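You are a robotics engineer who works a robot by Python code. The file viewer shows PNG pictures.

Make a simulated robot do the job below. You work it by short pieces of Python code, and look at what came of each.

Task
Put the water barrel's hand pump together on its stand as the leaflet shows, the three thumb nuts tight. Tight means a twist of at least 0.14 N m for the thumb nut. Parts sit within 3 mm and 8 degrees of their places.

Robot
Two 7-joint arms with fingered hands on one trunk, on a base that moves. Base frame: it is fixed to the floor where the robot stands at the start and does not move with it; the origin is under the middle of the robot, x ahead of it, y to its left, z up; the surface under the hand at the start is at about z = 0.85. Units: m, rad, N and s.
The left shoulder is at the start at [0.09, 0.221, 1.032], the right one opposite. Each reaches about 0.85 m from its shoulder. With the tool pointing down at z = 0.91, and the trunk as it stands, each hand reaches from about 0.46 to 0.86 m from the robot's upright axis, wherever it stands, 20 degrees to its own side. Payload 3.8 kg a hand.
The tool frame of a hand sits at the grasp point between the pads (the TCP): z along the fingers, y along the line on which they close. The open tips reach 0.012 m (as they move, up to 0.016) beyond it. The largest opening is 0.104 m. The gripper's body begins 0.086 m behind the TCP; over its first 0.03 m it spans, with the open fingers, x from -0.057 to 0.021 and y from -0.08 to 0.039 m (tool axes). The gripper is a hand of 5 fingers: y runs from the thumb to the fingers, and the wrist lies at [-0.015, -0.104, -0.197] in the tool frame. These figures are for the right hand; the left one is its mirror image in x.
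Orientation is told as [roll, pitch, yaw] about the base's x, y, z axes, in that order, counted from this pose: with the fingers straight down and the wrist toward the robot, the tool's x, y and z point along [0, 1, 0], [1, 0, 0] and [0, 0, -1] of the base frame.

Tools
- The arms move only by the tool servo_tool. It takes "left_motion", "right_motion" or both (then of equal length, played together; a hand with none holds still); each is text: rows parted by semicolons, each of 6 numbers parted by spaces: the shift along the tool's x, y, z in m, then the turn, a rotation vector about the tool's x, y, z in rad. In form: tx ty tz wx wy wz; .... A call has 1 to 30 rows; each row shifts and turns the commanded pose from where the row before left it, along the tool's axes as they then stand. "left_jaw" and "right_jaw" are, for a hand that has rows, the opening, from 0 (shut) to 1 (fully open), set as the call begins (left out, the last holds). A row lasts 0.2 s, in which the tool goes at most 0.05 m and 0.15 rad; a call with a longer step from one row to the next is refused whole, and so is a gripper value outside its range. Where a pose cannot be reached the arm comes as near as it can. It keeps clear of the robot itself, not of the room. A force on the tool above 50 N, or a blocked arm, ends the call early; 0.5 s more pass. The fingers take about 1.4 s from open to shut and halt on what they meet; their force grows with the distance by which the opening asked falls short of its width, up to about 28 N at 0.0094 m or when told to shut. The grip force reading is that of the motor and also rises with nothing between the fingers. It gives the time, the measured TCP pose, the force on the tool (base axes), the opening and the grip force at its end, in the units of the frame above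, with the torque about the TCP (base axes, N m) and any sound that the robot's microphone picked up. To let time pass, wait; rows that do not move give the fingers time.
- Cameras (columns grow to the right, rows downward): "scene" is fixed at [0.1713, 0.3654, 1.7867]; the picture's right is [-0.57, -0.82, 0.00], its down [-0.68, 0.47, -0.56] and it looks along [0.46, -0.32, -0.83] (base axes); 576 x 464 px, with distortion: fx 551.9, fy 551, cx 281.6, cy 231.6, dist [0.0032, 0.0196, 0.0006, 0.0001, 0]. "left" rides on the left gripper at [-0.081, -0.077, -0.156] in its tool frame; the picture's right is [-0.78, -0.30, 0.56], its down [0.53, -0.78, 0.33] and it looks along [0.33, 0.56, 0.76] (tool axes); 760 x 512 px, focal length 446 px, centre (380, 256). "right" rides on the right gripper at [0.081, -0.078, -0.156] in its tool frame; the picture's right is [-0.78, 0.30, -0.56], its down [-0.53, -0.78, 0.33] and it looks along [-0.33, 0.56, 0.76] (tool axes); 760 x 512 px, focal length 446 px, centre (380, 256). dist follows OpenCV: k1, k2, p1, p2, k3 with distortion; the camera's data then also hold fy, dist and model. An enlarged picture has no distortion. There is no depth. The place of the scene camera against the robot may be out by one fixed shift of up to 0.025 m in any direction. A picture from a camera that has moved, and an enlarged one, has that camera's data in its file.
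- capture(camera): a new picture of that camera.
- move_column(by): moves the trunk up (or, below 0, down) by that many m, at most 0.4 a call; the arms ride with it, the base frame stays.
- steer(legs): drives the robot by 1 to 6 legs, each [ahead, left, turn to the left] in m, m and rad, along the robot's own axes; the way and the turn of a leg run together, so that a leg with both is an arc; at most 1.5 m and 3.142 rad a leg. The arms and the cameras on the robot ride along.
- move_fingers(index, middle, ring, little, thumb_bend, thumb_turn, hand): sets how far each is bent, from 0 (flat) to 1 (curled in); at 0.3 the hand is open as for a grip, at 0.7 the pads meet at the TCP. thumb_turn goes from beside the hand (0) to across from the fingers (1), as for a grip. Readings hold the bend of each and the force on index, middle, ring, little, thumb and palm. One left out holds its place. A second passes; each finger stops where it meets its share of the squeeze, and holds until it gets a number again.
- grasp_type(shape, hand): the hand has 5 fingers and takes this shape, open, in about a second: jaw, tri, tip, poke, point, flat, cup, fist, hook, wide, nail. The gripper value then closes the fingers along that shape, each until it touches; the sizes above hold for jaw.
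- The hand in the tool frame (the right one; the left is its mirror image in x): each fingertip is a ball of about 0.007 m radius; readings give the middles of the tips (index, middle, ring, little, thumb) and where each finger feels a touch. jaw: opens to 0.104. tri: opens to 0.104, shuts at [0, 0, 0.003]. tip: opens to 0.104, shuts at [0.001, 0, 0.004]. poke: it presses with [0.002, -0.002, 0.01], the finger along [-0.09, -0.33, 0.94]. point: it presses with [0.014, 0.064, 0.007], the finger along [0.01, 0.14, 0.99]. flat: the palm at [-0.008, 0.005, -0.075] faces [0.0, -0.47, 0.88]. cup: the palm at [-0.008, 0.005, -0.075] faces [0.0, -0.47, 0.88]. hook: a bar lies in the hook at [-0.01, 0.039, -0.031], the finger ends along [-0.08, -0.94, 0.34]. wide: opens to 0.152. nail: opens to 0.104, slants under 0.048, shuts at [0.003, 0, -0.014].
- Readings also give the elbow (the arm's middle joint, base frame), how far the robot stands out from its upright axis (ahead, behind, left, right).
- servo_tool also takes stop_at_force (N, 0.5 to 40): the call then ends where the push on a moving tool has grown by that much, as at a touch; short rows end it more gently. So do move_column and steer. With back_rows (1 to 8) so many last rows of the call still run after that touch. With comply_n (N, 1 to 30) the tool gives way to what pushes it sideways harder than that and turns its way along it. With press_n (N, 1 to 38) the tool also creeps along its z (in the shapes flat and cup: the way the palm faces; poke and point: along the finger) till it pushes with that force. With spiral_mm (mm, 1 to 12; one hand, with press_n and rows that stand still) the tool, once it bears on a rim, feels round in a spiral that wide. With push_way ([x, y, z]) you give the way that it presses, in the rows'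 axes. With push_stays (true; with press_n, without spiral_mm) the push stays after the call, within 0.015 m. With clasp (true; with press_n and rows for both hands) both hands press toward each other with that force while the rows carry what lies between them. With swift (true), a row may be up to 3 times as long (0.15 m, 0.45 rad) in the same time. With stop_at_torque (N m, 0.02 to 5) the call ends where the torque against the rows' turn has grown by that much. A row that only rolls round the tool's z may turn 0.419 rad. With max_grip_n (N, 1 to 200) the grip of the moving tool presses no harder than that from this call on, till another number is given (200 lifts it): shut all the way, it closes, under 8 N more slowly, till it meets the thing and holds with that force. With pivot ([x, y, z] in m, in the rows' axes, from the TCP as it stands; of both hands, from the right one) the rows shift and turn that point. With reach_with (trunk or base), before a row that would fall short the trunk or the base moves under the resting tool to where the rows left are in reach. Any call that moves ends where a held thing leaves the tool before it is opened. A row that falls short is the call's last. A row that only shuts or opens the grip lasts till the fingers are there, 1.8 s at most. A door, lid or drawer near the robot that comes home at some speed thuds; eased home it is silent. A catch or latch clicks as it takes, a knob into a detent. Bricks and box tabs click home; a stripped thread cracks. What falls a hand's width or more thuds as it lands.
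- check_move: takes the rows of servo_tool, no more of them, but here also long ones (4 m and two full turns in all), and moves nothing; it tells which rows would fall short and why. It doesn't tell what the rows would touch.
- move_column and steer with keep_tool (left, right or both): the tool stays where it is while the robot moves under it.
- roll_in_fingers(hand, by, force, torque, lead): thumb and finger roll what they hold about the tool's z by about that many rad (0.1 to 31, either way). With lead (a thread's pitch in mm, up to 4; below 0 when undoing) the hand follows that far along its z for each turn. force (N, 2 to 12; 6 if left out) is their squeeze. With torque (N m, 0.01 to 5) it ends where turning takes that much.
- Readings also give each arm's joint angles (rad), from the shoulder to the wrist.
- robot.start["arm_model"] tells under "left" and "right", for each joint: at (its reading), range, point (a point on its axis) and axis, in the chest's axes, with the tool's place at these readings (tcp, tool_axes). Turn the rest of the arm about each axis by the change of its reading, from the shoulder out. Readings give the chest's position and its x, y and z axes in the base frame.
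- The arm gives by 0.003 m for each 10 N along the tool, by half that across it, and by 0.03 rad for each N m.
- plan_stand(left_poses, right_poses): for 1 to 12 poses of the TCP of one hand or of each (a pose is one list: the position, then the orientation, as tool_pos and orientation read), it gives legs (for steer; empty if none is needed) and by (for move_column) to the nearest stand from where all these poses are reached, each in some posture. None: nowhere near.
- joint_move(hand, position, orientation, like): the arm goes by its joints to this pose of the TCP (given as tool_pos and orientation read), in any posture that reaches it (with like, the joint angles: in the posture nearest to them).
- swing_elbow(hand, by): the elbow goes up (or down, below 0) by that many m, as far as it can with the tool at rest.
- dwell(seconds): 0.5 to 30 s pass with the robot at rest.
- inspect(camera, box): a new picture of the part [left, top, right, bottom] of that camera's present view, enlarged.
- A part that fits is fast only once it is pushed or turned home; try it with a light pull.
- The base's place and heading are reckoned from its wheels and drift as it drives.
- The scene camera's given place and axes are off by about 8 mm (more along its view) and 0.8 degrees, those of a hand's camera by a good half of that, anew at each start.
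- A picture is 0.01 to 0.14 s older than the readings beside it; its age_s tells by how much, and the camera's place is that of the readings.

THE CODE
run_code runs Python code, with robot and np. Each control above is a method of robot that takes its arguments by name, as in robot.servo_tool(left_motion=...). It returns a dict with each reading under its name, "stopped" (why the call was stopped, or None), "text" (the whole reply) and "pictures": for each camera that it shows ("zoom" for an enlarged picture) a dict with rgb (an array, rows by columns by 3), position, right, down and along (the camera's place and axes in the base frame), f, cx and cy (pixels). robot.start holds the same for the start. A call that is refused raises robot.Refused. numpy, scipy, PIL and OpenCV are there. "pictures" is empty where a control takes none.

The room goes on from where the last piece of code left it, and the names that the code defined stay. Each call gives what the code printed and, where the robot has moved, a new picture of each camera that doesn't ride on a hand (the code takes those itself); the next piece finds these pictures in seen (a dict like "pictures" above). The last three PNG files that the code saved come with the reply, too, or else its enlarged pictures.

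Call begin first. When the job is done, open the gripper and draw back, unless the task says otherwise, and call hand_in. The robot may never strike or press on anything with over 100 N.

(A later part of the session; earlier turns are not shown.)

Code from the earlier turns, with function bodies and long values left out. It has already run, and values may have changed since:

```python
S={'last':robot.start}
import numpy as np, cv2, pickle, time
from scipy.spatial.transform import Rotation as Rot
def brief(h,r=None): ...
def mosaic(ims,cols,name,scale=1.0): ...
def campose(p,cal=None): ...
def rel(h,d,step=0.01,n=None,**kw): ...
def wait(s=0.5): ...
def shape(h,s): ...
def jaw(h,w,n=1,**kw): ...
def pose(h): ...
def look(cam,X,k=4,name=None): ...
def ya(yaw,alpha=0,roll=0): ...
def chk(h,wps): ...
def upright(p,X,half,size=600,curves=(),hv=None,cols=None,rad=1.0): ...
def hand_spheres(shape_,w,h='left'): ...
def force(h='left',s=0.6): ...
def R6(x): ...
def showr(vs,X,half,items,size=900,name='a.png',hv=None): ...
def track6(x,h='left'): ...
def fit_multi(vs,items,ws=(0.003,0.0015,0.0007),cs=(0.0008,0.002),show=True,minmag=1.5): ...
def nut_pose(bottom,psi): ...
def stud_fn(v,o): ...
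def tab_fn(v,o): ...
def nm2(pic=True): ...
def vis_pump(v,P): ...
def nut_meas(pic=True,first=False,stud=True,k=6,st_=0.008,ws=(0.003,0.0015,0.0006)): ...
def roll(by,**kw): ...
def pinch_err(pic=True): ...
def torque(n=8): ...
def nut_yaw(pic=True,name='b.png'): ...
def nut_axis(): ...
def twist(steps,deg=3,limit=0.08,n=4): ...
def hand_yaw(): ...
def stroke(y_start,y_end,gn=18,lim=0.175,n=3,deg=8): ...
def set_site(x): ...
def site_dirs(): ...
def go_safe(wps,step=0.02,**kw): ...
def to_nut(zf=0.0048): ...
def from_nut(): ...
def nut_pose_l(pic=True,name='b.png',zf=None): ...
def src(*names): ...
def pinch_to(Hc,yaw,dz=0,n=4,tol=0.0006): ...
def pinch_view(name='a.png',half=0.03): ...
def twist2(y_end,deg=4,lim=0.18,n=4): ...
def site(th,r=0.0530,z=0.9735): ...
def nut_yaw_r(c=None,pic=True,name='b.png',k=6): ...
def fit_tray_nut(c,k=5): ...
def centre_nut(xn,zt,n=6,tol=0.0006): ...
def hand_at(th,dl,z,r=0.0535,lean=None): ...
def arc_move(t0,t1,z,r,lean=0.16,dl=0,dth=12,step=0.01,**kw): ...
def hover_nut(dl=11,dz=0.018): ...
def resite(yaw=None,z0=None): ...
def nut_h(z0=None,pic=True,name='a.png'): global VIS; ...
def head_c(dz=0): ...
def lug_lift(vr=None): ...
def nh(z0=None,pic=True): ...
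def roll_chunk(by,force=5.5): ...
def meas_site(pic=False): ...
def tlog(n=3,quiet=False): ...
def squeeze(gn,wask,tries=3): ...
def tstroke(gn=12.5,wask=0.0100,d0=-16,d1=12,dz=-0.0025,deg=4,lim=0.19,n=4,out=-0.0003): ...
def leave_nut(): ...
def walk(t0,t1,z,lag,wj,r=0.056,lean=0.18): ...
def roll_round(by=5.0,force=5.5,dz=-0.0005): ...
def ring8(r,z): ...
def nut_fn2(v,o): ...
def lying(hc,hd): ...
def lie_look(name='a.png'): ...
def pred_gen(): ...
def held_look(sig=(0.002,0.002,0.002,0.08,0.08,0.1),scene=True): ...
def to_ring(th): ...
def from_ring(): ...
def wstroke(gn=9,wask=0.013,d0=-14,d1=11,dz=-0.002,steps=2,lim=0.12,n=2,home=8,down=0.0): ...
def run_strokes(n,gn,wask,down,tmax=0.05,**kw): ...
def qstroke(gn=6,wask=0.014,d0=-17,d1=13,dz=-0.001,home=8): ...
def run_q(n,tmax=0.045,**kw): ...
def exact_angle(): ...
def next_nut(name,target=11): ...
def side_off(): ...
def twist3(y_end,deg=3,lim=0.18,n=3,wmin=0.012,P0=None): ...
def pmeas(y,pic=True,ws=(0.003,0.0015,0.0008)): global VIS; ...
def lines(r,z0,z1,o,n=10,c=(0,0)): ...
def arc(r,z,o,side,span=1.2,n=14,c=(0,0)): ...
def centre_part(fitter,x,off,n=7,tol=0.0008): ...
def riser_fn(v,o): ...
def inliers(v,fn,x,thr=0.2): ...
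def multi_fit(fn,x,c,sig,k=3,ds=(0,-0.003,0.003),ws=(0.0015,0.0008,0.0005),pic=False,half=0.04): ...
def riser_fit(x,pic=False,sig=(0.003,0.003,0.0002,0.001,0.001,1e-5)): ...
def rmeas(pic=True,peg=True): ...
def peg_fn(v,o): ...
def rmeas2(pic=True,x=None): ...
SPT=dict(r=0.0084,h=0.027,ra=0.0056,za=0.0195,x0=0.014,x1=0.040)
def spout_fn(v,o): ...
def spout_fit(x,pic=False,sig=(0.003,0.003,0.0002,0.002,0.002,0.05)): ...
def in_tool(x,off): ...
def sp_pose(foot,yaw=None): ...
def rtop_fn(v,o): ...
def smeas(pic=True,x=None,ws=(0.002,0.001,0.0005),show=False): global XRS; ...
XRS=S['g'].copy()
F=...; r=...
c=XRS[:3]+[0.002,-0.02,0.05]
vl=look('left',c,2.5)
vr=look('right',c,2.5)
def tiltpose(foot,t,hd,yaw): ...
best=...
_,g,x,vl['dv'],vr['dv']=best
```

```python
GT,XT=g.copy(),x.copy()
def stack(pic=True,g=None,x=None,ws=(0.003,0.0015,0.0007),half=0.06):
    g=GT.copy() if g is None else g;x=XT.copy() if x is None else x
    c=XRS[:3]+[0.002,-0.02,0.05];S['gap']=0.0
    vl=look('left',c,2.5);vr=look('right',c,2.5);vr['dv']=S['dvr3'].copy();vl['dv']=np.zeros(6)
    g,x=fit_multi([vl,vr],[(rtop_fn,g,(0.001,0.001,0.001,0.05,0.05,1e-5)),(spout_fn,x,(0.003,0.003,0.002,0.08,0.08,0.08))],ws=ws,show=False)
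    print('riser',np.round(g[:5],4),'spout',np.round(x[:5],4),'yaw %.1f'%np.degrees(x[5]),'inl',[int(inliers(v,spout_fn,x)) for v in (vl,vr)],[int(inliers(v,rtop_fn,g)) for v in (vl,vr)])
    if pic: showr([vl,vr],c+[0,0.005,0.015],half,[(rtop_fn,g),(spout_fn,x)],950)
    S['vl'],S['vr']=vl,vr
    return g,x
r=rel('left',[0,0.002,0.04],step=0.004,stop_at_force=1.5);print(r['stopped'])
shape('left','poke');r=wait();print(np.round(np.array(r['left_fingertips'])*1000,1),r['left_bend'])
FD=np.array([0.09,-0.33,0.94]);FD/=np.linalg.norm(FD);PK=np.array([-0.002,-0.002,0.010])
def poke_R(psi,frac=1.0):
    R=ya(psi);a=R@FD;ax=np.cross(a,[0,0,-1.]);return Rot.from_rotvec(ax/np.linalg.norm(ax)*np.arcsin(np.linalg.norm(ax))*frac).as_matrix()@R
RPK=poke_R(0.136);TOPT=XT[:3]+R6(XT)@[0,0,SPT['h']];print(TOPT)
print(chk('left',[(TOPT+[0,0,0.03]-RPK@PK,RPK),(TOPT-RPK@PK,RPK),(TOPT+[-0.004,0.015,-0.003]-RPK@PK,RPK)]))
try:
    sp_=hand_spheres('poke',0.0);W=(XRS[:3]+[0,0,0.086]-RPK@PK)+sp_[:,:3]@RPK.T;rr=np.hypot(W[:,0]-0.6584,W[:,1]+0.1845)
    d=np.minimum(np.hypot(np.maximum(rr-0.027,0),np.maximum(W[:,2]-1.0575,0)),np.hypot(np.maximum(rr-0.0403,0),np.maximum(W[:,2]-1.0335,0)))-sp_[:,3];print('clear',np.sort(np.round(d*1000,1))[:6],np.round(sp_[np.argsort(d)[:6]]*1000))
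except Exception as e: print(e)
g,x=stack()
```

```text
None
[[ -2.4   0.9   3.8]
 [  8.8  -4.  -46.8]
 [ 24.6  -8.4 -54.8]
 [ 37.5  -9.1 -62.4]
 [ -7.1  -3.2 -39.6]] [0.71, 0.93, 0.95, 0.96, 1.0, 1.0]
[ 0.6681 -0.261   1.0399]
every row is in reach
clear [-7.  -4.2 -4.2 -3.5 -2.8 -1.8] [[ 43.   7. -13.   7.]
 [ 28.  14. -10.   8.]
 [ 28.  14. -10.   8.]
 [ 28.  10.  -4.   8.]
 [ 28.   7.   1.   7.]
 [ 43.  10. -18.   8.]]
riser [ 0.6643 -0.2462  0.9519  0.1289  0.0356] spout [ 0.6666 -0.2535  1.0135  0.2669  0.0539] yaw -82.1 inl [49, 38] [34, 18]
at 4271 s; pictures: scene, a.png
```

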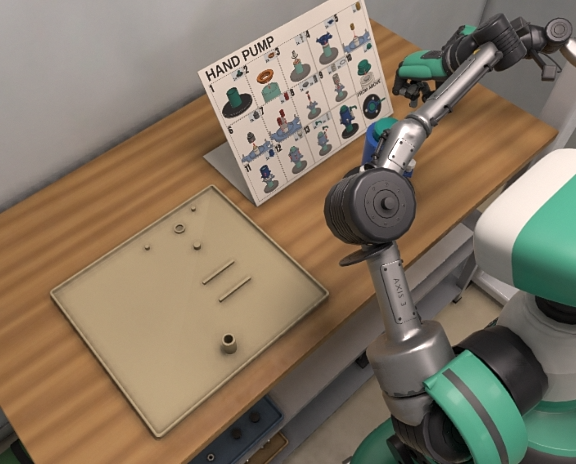

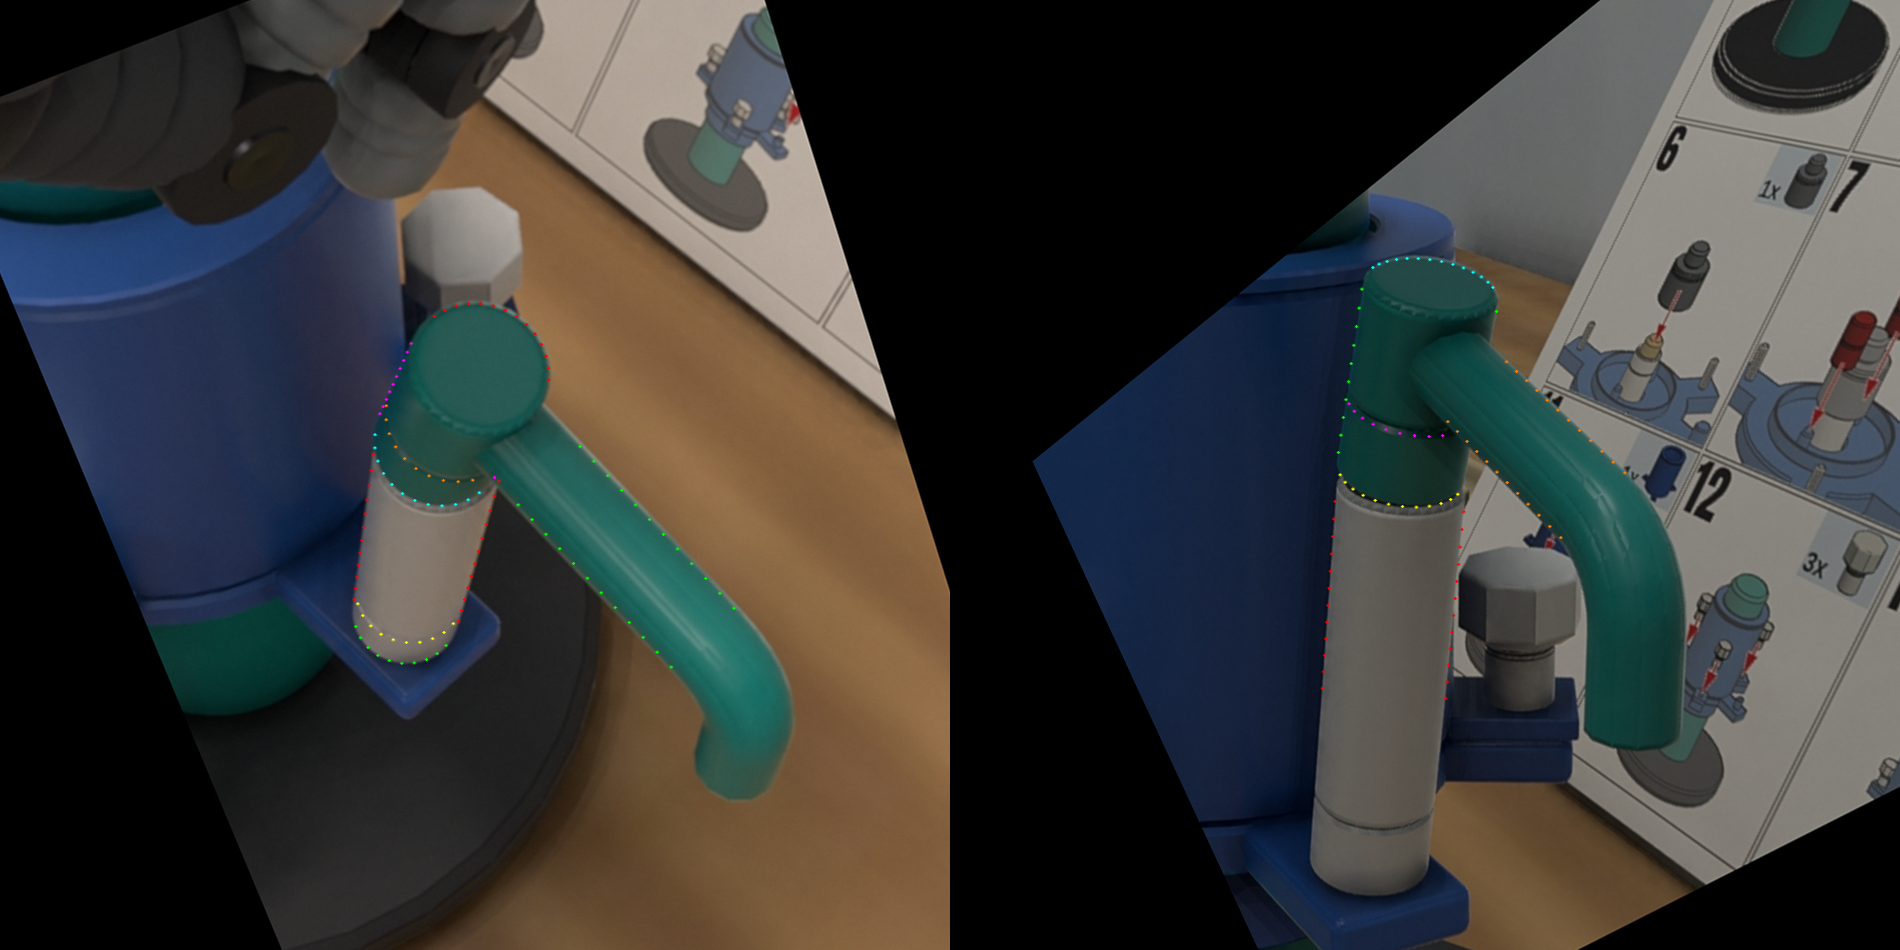

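```python
GT,XT=g.copy(),x.copy();TOPT=XT[:3]+R6(XT)@[0,0,SPT['h']]
RPK=poke_R(0.136,0.75);BC=np.array([-0.0024,0.0009,0.0038])
ok=go_safe([(TOPT+[0,0,0.007+0.022]-RPK@BC,RPK),(TOPT+[0,0,0.007+0.007]-RPK@BC,RPK)],step=0.004,rstep=0.04,stop_at_force=1.5);wait();print(ok,brief('left'))
def ball_pts(c,r,v):
    o=campose(v)[0];d=(c-o)/np.linalg.norm(c-o);u=np.cross(d,[0,0,1.]);u/=np.linalg.norm(u);w=np.cross(u,d);a=np.linspace(0,2*np.pi,24,endpoint=False)
    return c+r*(np.cos(a)[:,None]*u+np.sin(a)[:,None]*w)
def tipview(g,x,half=0.03):
    r=wait();p,R=pose('left');bc=p+R@np.array(r['left_fingertips'][0]);tp=x[:3]+R6(x)@[0,0,SPT['h']];print('ball - top',np.round((bc-tp)*1000,1),'tip in tool',np.round(np.array(r['left_fingertips'][0])*1000,1),'F',r['left_mean force'],'ff',r['left_finger forces'])
    a=np.linspace(0,2*np.pi,24,endpoint=False);ring=x[:3]+np.c_[0.008*np.cos(a),0.008*np.sin(a),0*a+SPT['h']]@R6(x).T
    mosaic([upright(v,tp,half,800,[ball_pts(bc,0.007,v),ring]) for v in (S['vl'],S['vr'])],2,'b.png');return bc-tp
g,x=stack(pic=False);e=tipview(g,x)
```

```text
True left pos [ 0.6671 -0.2607  1.0563] rpy [-0.069 -0.257  0.141] F [-0.1, 0.7, -0.5] T [-0.01, 0.01, -0.03] w 0.0000 grip 0.1 ff [0.0, 0.0, 0.0, 0.1, 0.0, 0.1] stop=None
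riser [ 0.6641 -0.2463  0.9523  0.1252  0.0379] spout [ 0.6662 -0.2536  1.0134  0.2364  0.0721] yaw -84.2 inl [36, 40] [37, 17]
ball - top [ 0.5 -1.1 13.1] tip in tool [-2.4  0.9  3.8] F [0.14, -0.58, -0.11] ff [0.0, 0.0, 0.0, 0.1, 0.1, 0.0]
at 4275 s; pictures: scene, b.png
```

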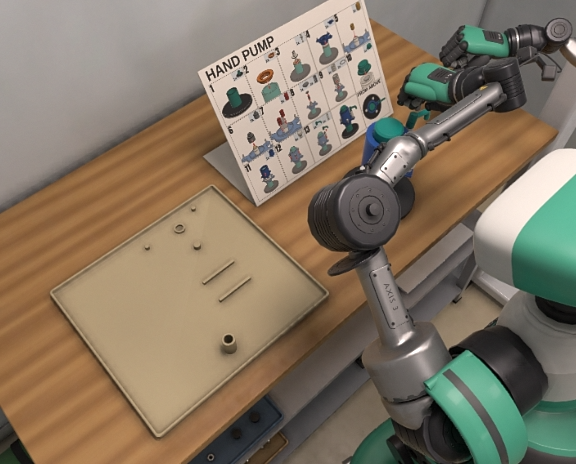

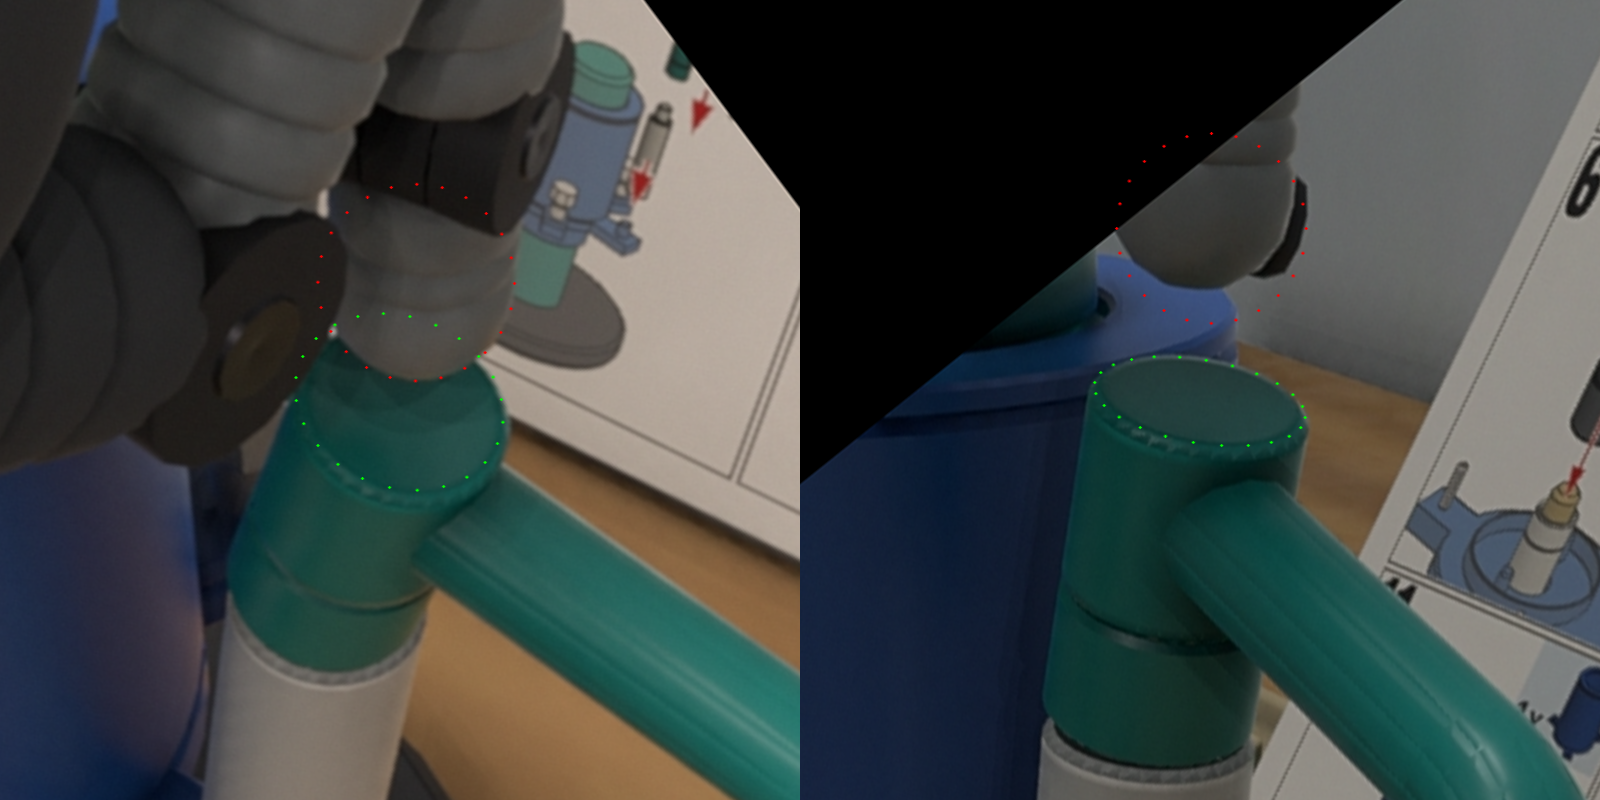

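```python
def tri_off(dl,dr,c):
    A=[];b=[]
    for v,d in ((S['vl'],dl),(S['vr'],dr)):
        f=c-campose(v)[0];f/=np.linalg.norm(f);u=np.cross(f,[0,0,1.]);u/=np.linalg.norm(u);w=np.cross(u,f);A+=[u,w];b+=list(d)
    A=np.array(A);s=np.linalg.lstsq(A,np.array(b),rcond=None)[0];print(np.round(A,2),'res',np.round(A@s-b,2));return s
e=tri_off((1.4,9.2),(0.6,15.2),TOPT);print(e)
```

```text
[[ 0.65 -0.76  0.  ]
 [ 0.57  0.49  0.66]
 [ 0.93 -0.37  0.  ]
 [ 0.08  0.19  0.98]] res [ 0.05  0.05 -0.06 -0.03]
[-0.272  -2.1436 15.9599]
at 4275 s; pictures: none, as the robot has not moved
```

```python
r=rel('left',[0.0001,0.0024,-0.005],step=0.002,stop_at_force=1.2);wait();print(r['stopped'],brief('left'))
r=rel('left',[0,0,-0.0065],step=0.0008,stop_at_force=1.0);wait();print(r['stopped'],brief('left'),force('left'))
g,x=stack(pic=False);e=tipview(g,x)
```

```text
None left pos [ 0.6676 -0.2591  1.0523] rpy [-0.069 -0.257  0.142] F [-0.1, 0.8, -0.3] T [0.01, -0.01, -0.02] w 0.0000 grip 0.1 ff [0.0, 0.1, 0.1, 0.1, 0.0, 0.0] stop=None
stopped in row 9 (left hand): the force on the tool changed by as much as was asked; the commanded pose now lies on the row's line, as far along as the tool got left pos [ 0.6665 -0.2573  1.0462] rpy [-0.069 -0.257  0.142] F [0.0, 0.1, 1.8] T [0.01, -0.02, 0.03] w 0.0000 grip 0.1 ff [0.8, 0.0, 0.0, 0.1, 0.0, 0.1] stop=None [-0.01 -0.26  0.83]
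riser [ 0.6639 -0.2462  0.9513  0.1627  0.0318] spout [ 0.6655 -0.2555  1.01    0.1749  0.0277] yaw -81.6 inl [39, 37] [34, 19]
ball - top [1.6 2.9 6.9] tip in tool [-2.1  1.1  2.8] F [0.13, 0.13, 0.66] ff [0.9, 0.0, 0.0, 0.0, 0.0, 0.1]
at 4281 s; pictures: scene, b.png
```

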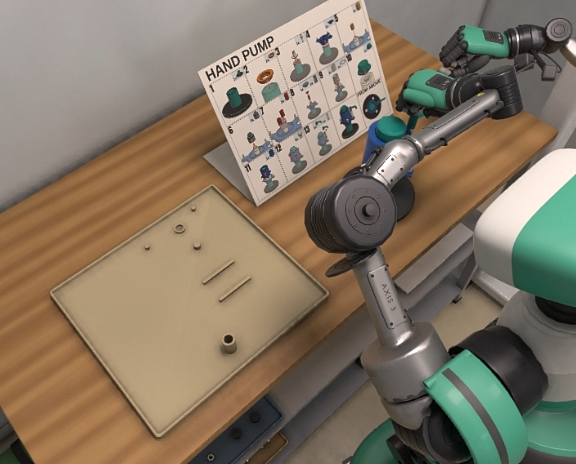

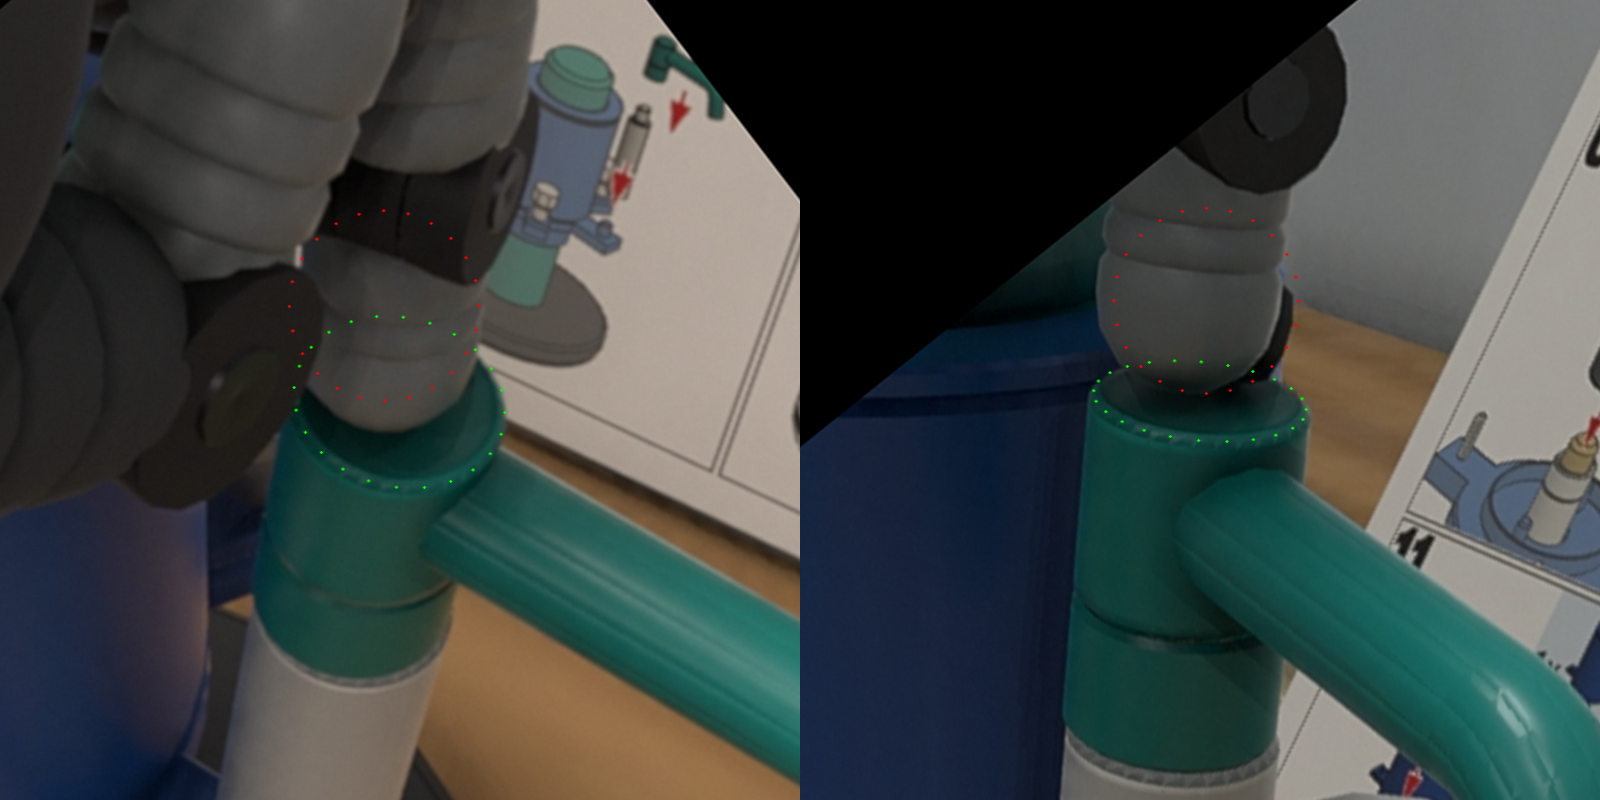

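```python
def predstack(g,d):
    """guess after the top has moved by d"""
    t=g[3:5]+np.array([-d[1],d[0]])/0.088;g2=g.copy();g2[3:5]=t;g2[2]=0.9505+0.006*np.linalg.norm(t)
    return g2,np.r_[g2[:3]+R6(g2)@[0,0,0.0595],t,S.get('spy',-1.425)]
d=np.array([-0.0015,0.009,-0.0003])
r=rel('left',d,step=0.001,stop_at_force=3);wait();print(r['stopped'],brief('left'),force('left'))
g2,x2=predstack(g,d);g,x=stack(pic=True,g=g2,x=x2);e=tipview(g,x)
```

```text
None left pos [ 0.6666 -0.2504  1.0459] rpy [-0.069 -0.257  0.142] F [-0.4, 0.1, 1.0] T [0.01, 0.01, 0.03] w 0.0000 grip 0.1 ff [0.9, 0.0, 0.0, 0.0, 0.0, 0.0] stop=None [-0.03 -0.11  0.83]
riser [ 0.6635 -0.2472  0.9506  0.058   0.0107] spout [ 0.664  -0.2503  1.0098  0.0606  0.0077] yaw -81.6 inl [39, 34] [33, 24]
ball - top [1.2 2.  4.9] tip in tool [-2.7 -1.3  2.8] F [0.12, 0.0, 0.77] ff [0.8, 0.1, 0.0, 0.0, 0.0, 0.1]
at 4286 s; pictures: scene, a.png, b.png
```

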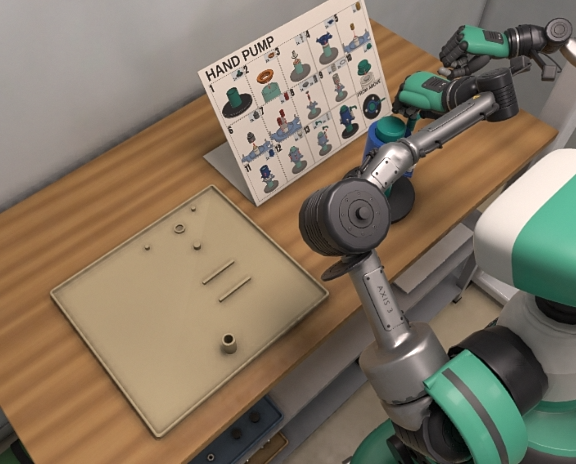

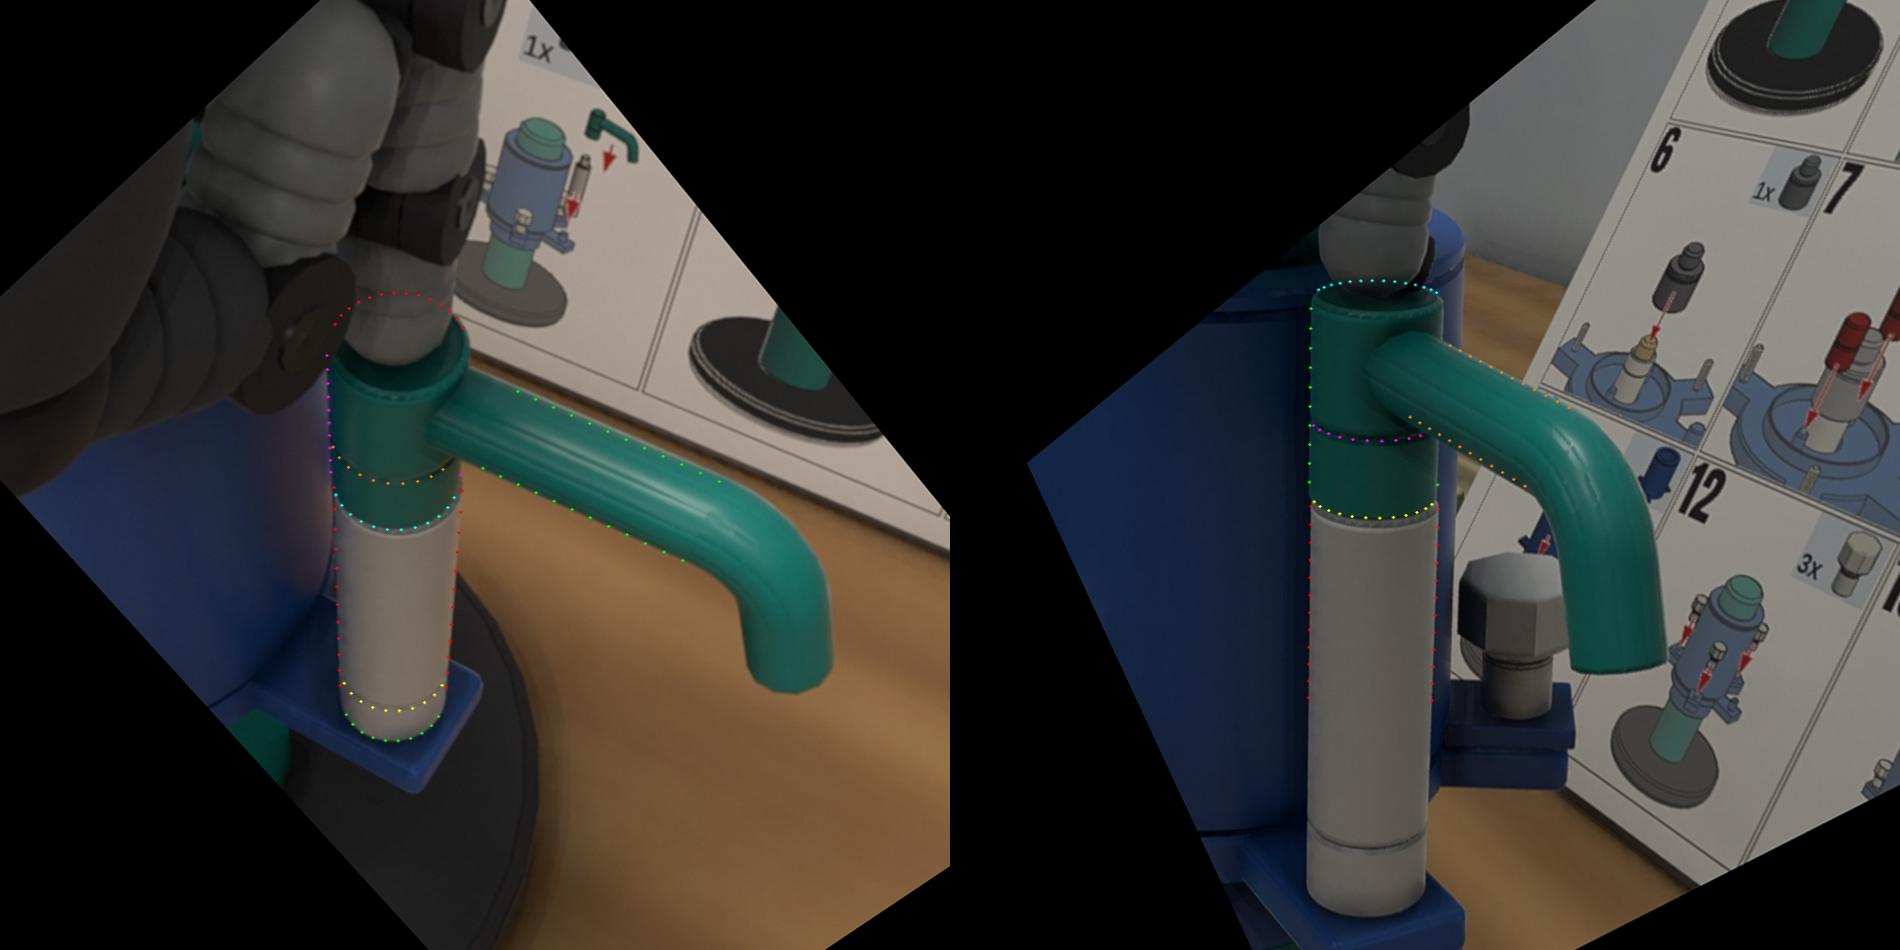

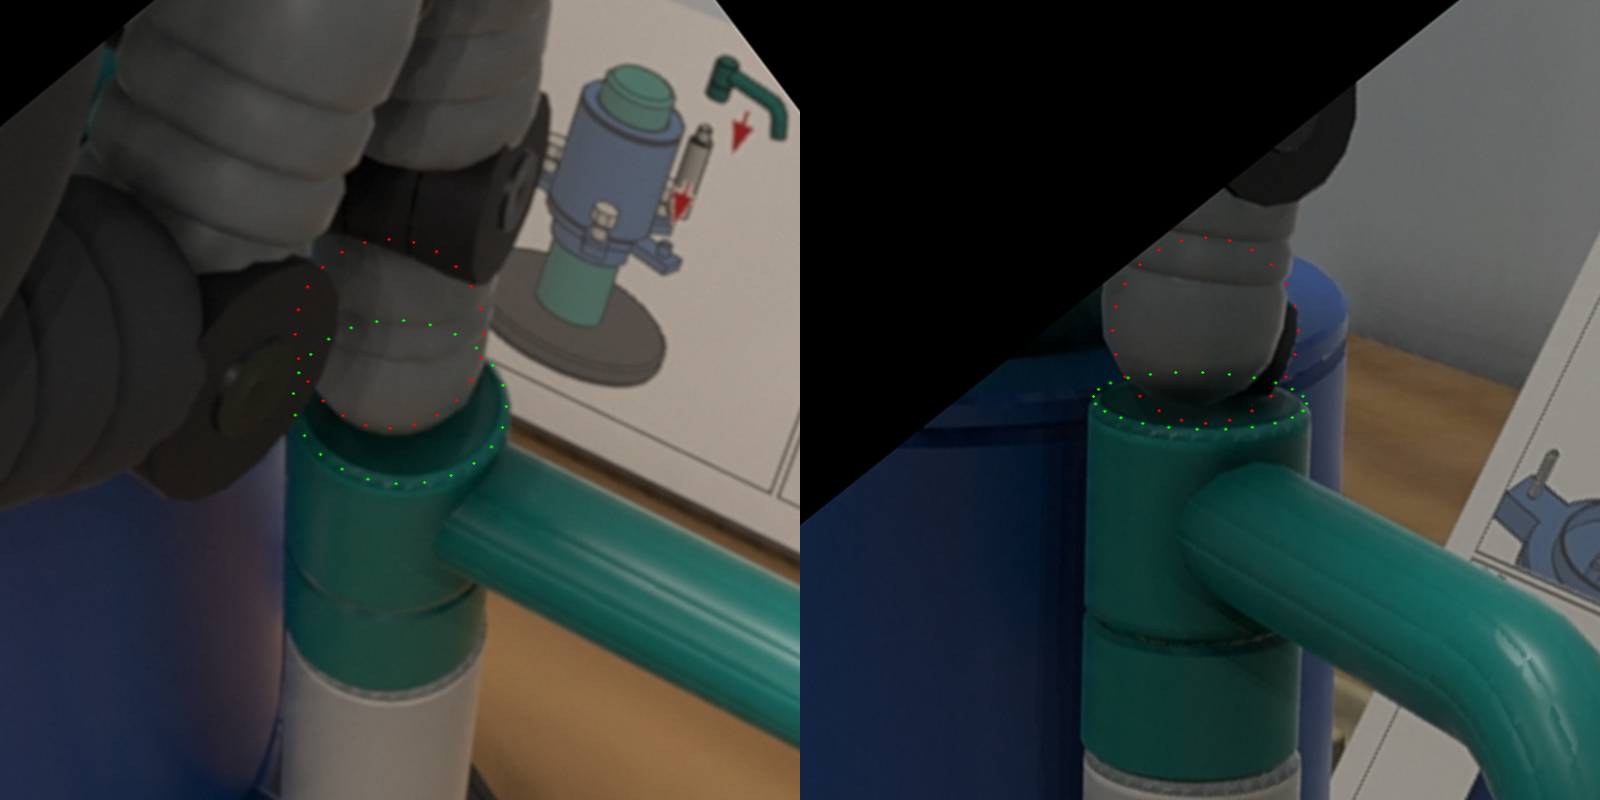

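```python
for i in range(3):
    t=0.5*(g[3:5]+x[3:5]);d=np.array([-t[1]*0.088,t[0]*0.088,-0.0004 if i==0 else 0])
    if np.linalg.norm(t)<0.012: break
    r=rel('left',d*[0.9,0.9,1],step=0.001,stop_at_force=3);wait();print(r['stopped'],brief('left'),force('left'))
    g2,x2=predstack(g,d*0.9);g,x=stack(pic=True,g=g2,x=x2)
e=tipview(g,x)
```

```text
None left pos [ 0.6641 -0.2452  1.0448] rpy [-0.067 -0.257  0.141] F [0.0, -0.6, 0.2] T [0.02, 0.04, 0.02] w 0.0000 grip 0.1 ff [1.1, 0.0, 0.1, 0.0, 0.1, 0.0] stop=None [ 0.04 -0.28  0.77]
riser [ 0.6633 -0.2475  0.9511  0.0356 -0.0976] spout [ 0.6662 -0.2464  1.0094  0.0277  0.0457] yaw -81.5 inl [19, 12] [34, 24]
None left pos [ 0.6678 -0.2414  1.0465] rpy [-0.069 -0.257  0.142] F [0.5, 1.1, 1.0] T [-0.01, 0.02, -0.01] w 0.0000 grip 0.1 ff [1.1, 0.1, 0.1, 0.1, 0.1, 0.0] stop=None [-0.01 -0.32  1.43]
riser [ 0.6624 -0.2474  0.9513  0.007  -0.0453] spout [ 0.6593 -0.248   1.0113 -0.0061 -0.0411] yaw -84.2 inl [35, 35] [36, 24]
None left pos [ 0.6685 -0.2408  1.046 ] rpy [-0.069 -0.257  0.142] F [-0.1, 0.7, 1.1] T [-0.01, -0.01, -0.01] w 0.0000 grip 0.1 ff [1.3, 0.0, 0.1, 0.0, 0.0, 0.0] stop=None [ 0.18 -0.18  1.47]
riser [ 0.6622 -0.2472  0.9511 -0.0075 -0.0076] spout [ 0.6617 -0.246   1.0112  0.0147 -0.0158] yaw -83.2 inl [37, 26] [34, 24]
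ball - top [-0.9  2.9  6.2] tip in tool [-3.6 -8.2 -0.9] F [0.35, -0.06, 1.02] ff [1.0, 0.0, 0.0, 0.1, 0.0, 0.1]
at 4295 s; pictures: scene, a.png, b.png
```

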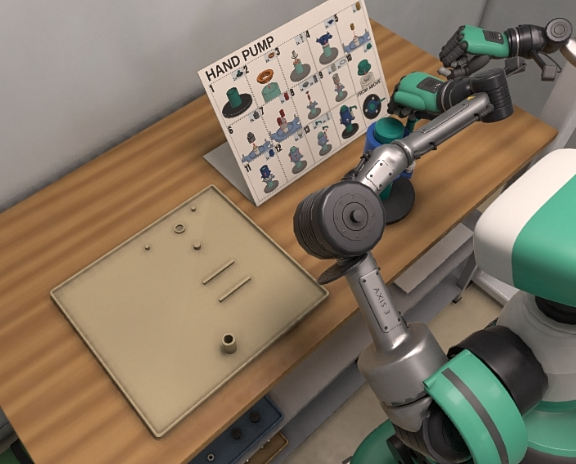

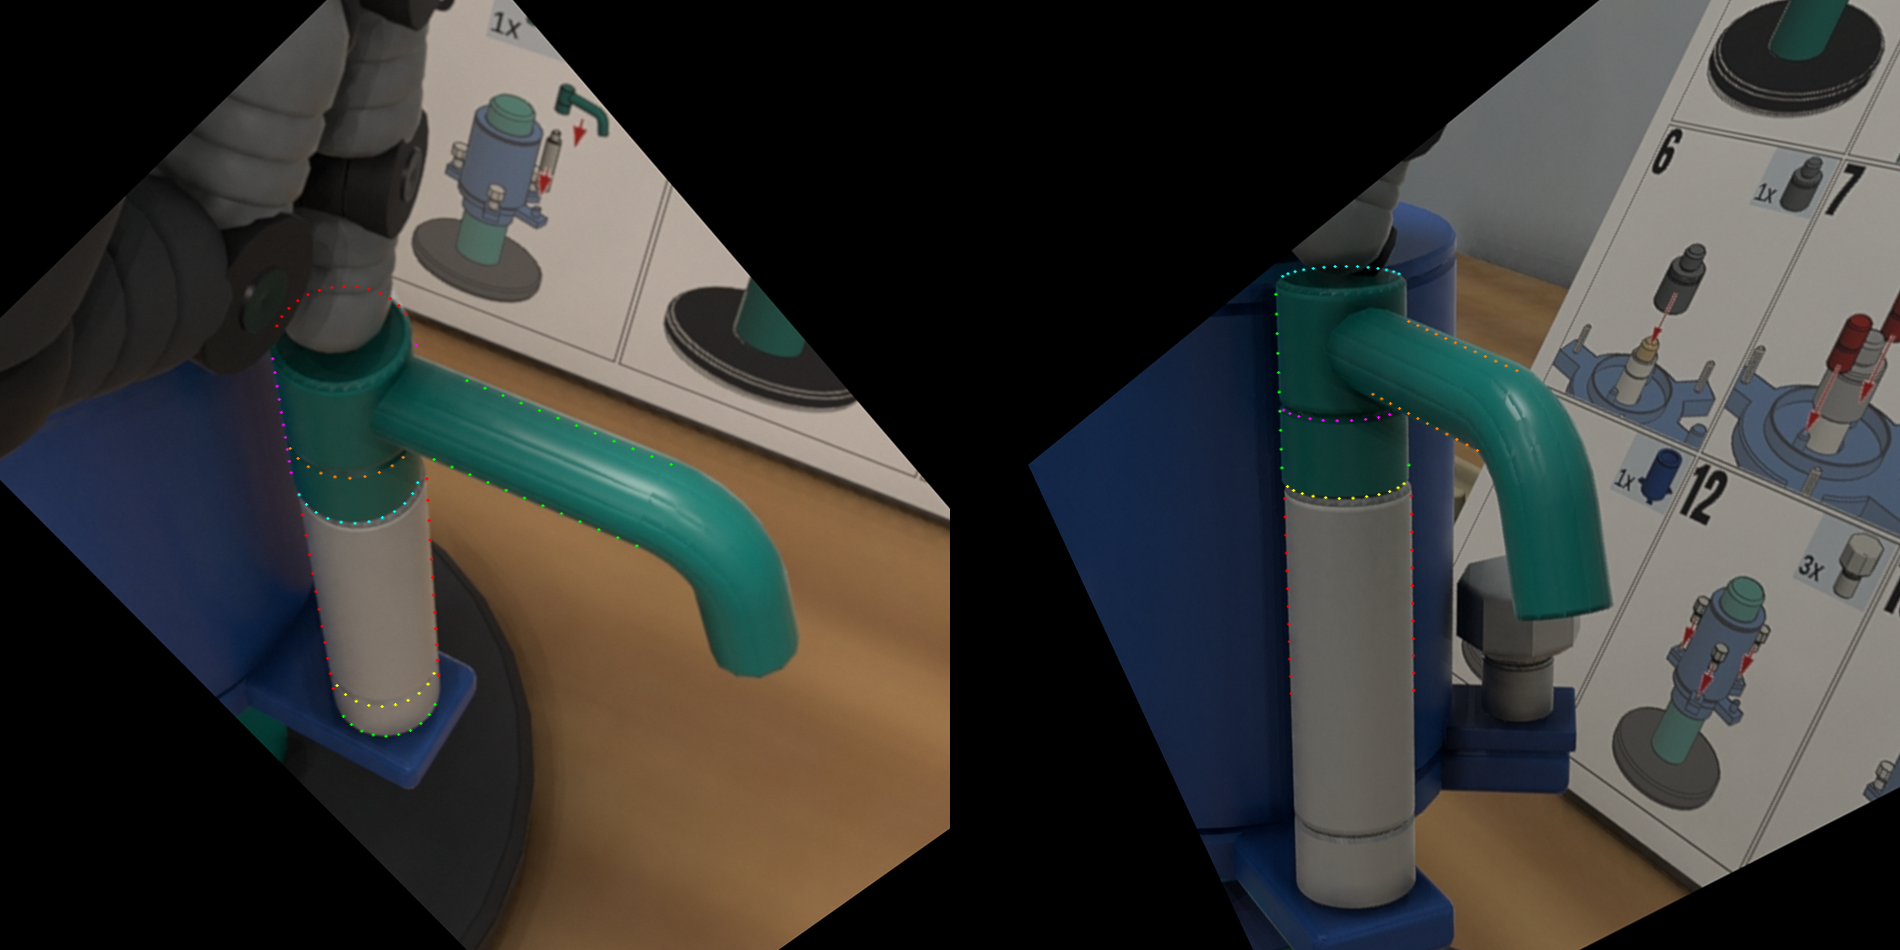

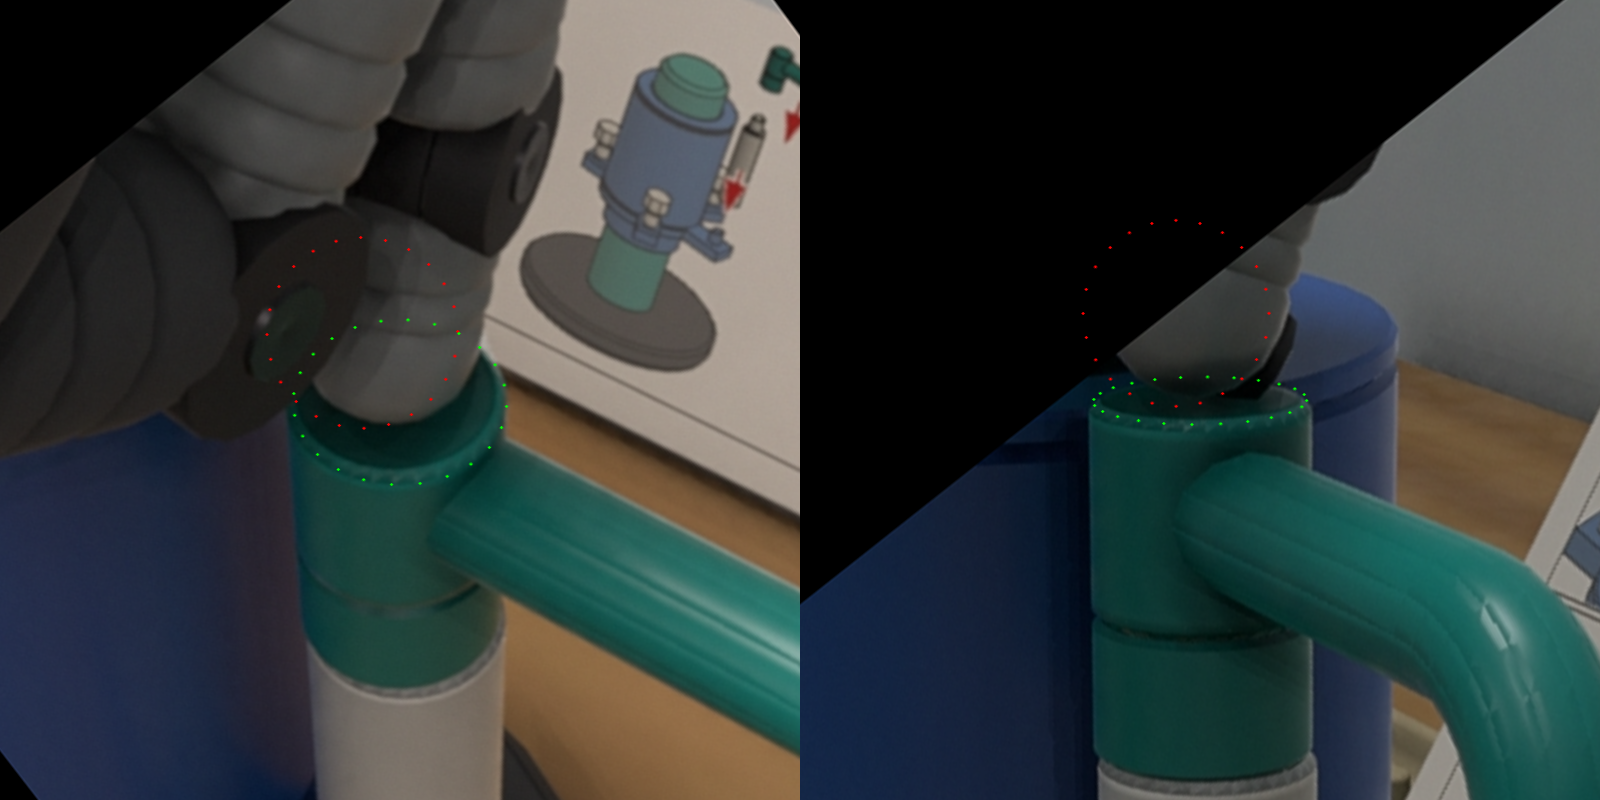

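```python
r=wait();print(r['left_bend'],r['left_fingertips'][0])
r=robot.servo_tool(left_motion='0 0 0 0 0 0;0 0 0 0 0 0;0 0 0 0 0 0',max_grip_n=7);print(r['left_bend'],r['left_fingertips'][0],r['left_finger forces'],r.get('left_mean force'),r['stopped']);print(r['text'][:600])
g,x=stack(pic=True,g=g,x=x)
```

```text
[0.74, 0.93, 0.95, 0.96, 1.0, 1.0] [-0.0052, -0.0071, -0.0012]
[0.74, 0.93, 0.95, 0.96, 1.0, 1.0] [-0.0039, -0.0072, 0.0001] [1.1, 0.0, 0.1, 0.0, 0.0, 0.0] [0.0, 0.11, 1.33] None
time_s: 4296.3
left_tool_pos: [0.6685, -0.2408, 1.0459]
left_orientation: [-0.069, -0.257, 0.142]
left_force: [-0.1, 0.5, 1.3]
left_mean force: [0.0, 0.11, 1.33]
left_torque: [0.01, 0.01, 0.02]
left_width: 0.0
left_finger_force: 0.0
left_shape: poke
left_bend: [0.74, 0.93, 0.95, 0.96, 1.0, 1.0]
left_finger forces: [1.1, 0.0, 0.1, 0.0, 0.0, 0.0]
left_fingertips: [[-0.0039, -0.0072, 0.0001], [0.0088, -0.004, -0.0468], [0.0246, -0.0084, -0.0548], [0.0375, -0.0091, -0.0624], [-0.0074, -0.0027, -0.0417]]
left_touch: [[-0.0051, -0.0052, 0.0077], -, -, -, -]
left_joint angles: [2.459, 0.084, -1.635, 
riser [ 0.6617 -0.2468  0.9516 -0.0008  0.0016] spout [ 0.6617 -0.2461  1.0116  0.0249 -0.0107] yaw -83.5 inl [39, 31] [37, 24]
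at 4297 s; pictures: scene, a.png
```

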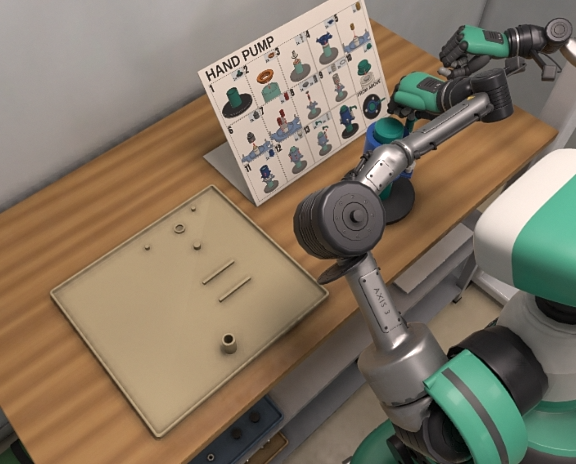

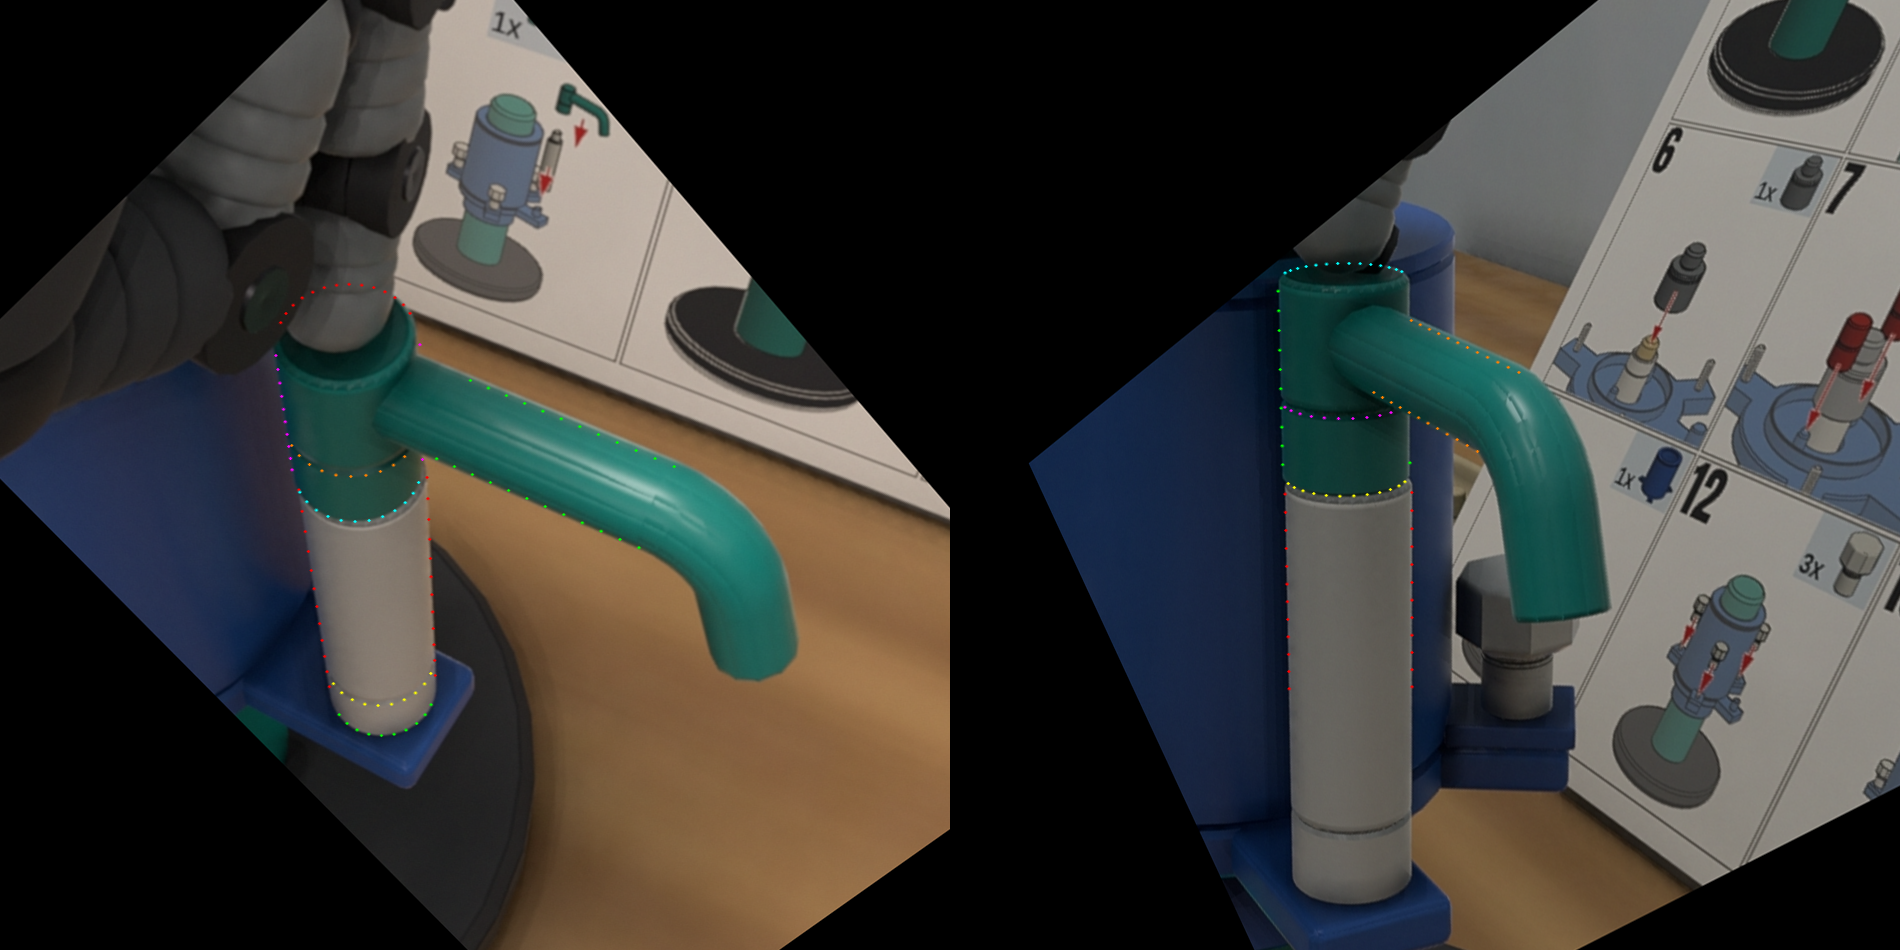

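```python
for gn in (10,16,30,70,200):
    r=robot.servo_tool(left_motion='0 0 0 0 0 0;0 0 0 0 0 0;0 0 0 0 0 0',max_grip_n=gn);print(gn,r['left_bend'],r['left_fingertips'][0],r['left_finger forces'],r.get('left_mean force'),r['stopped'])
    if r['left_finger forces'][0]>1.8 or r['left_fingertips'][0][1]>-0.004: break
g,x=stack(pic=False,g=g,x=x)
```

```text
10 [0.74, 0.93, 0.95, 0.96, 1.0, 1.0] [-0.0037, -0.0062, 0.0003] [1.2, 0.1, 0.2, 0.1, 0.0, 0.0] [0.07, -0.19, 1.12] None
16 [0.73, 0.93, 0.95, 0.96, 1.0, 1.0] [-0.0033, -0.0054, 0.0003] [1.1, 0.1, 0.0, 0.0, 0.0, 0.0] [-0.3, -0.05, 1.01] None
30 [0.73, 0.93, 0.95, 0.96, 1.0, 1.0] [-0.003, -0.0049, 0.0011] [1.2, 0.1, 0.0, 0.1, 0.0, 0.0] [-0.38, 0.05, 0.89] None
70 [0.73, 0.93, 0.95, 0.96, 1.0, 1.0] [-0.003, -0.0049, 0.0011] [1.2, 0.1, 0.0, 0.0, 0.0, 0.0] [-0.04, -0.11, 1.51] None
200 [0.73, 0.93, 0.95, 0.96, 1.0, 1.0] [-0.003, -0.0049, 0.0011] [1.2, 0.0, 0.0, 0.0, 0.0, 0.1] [-0.23, -0.42, 1.0] None
riser [ 0.6618 -0.2469  0.9522 -0.0137  0.0271] spout [ 0.6634 -0.2454  1.0115  0.021   0.0088] yaw -82.3 inl [45, 34] [35, 24]
at 4301 s; pictures: scene, 6076_zoom.png, 6077_zoom.png
```

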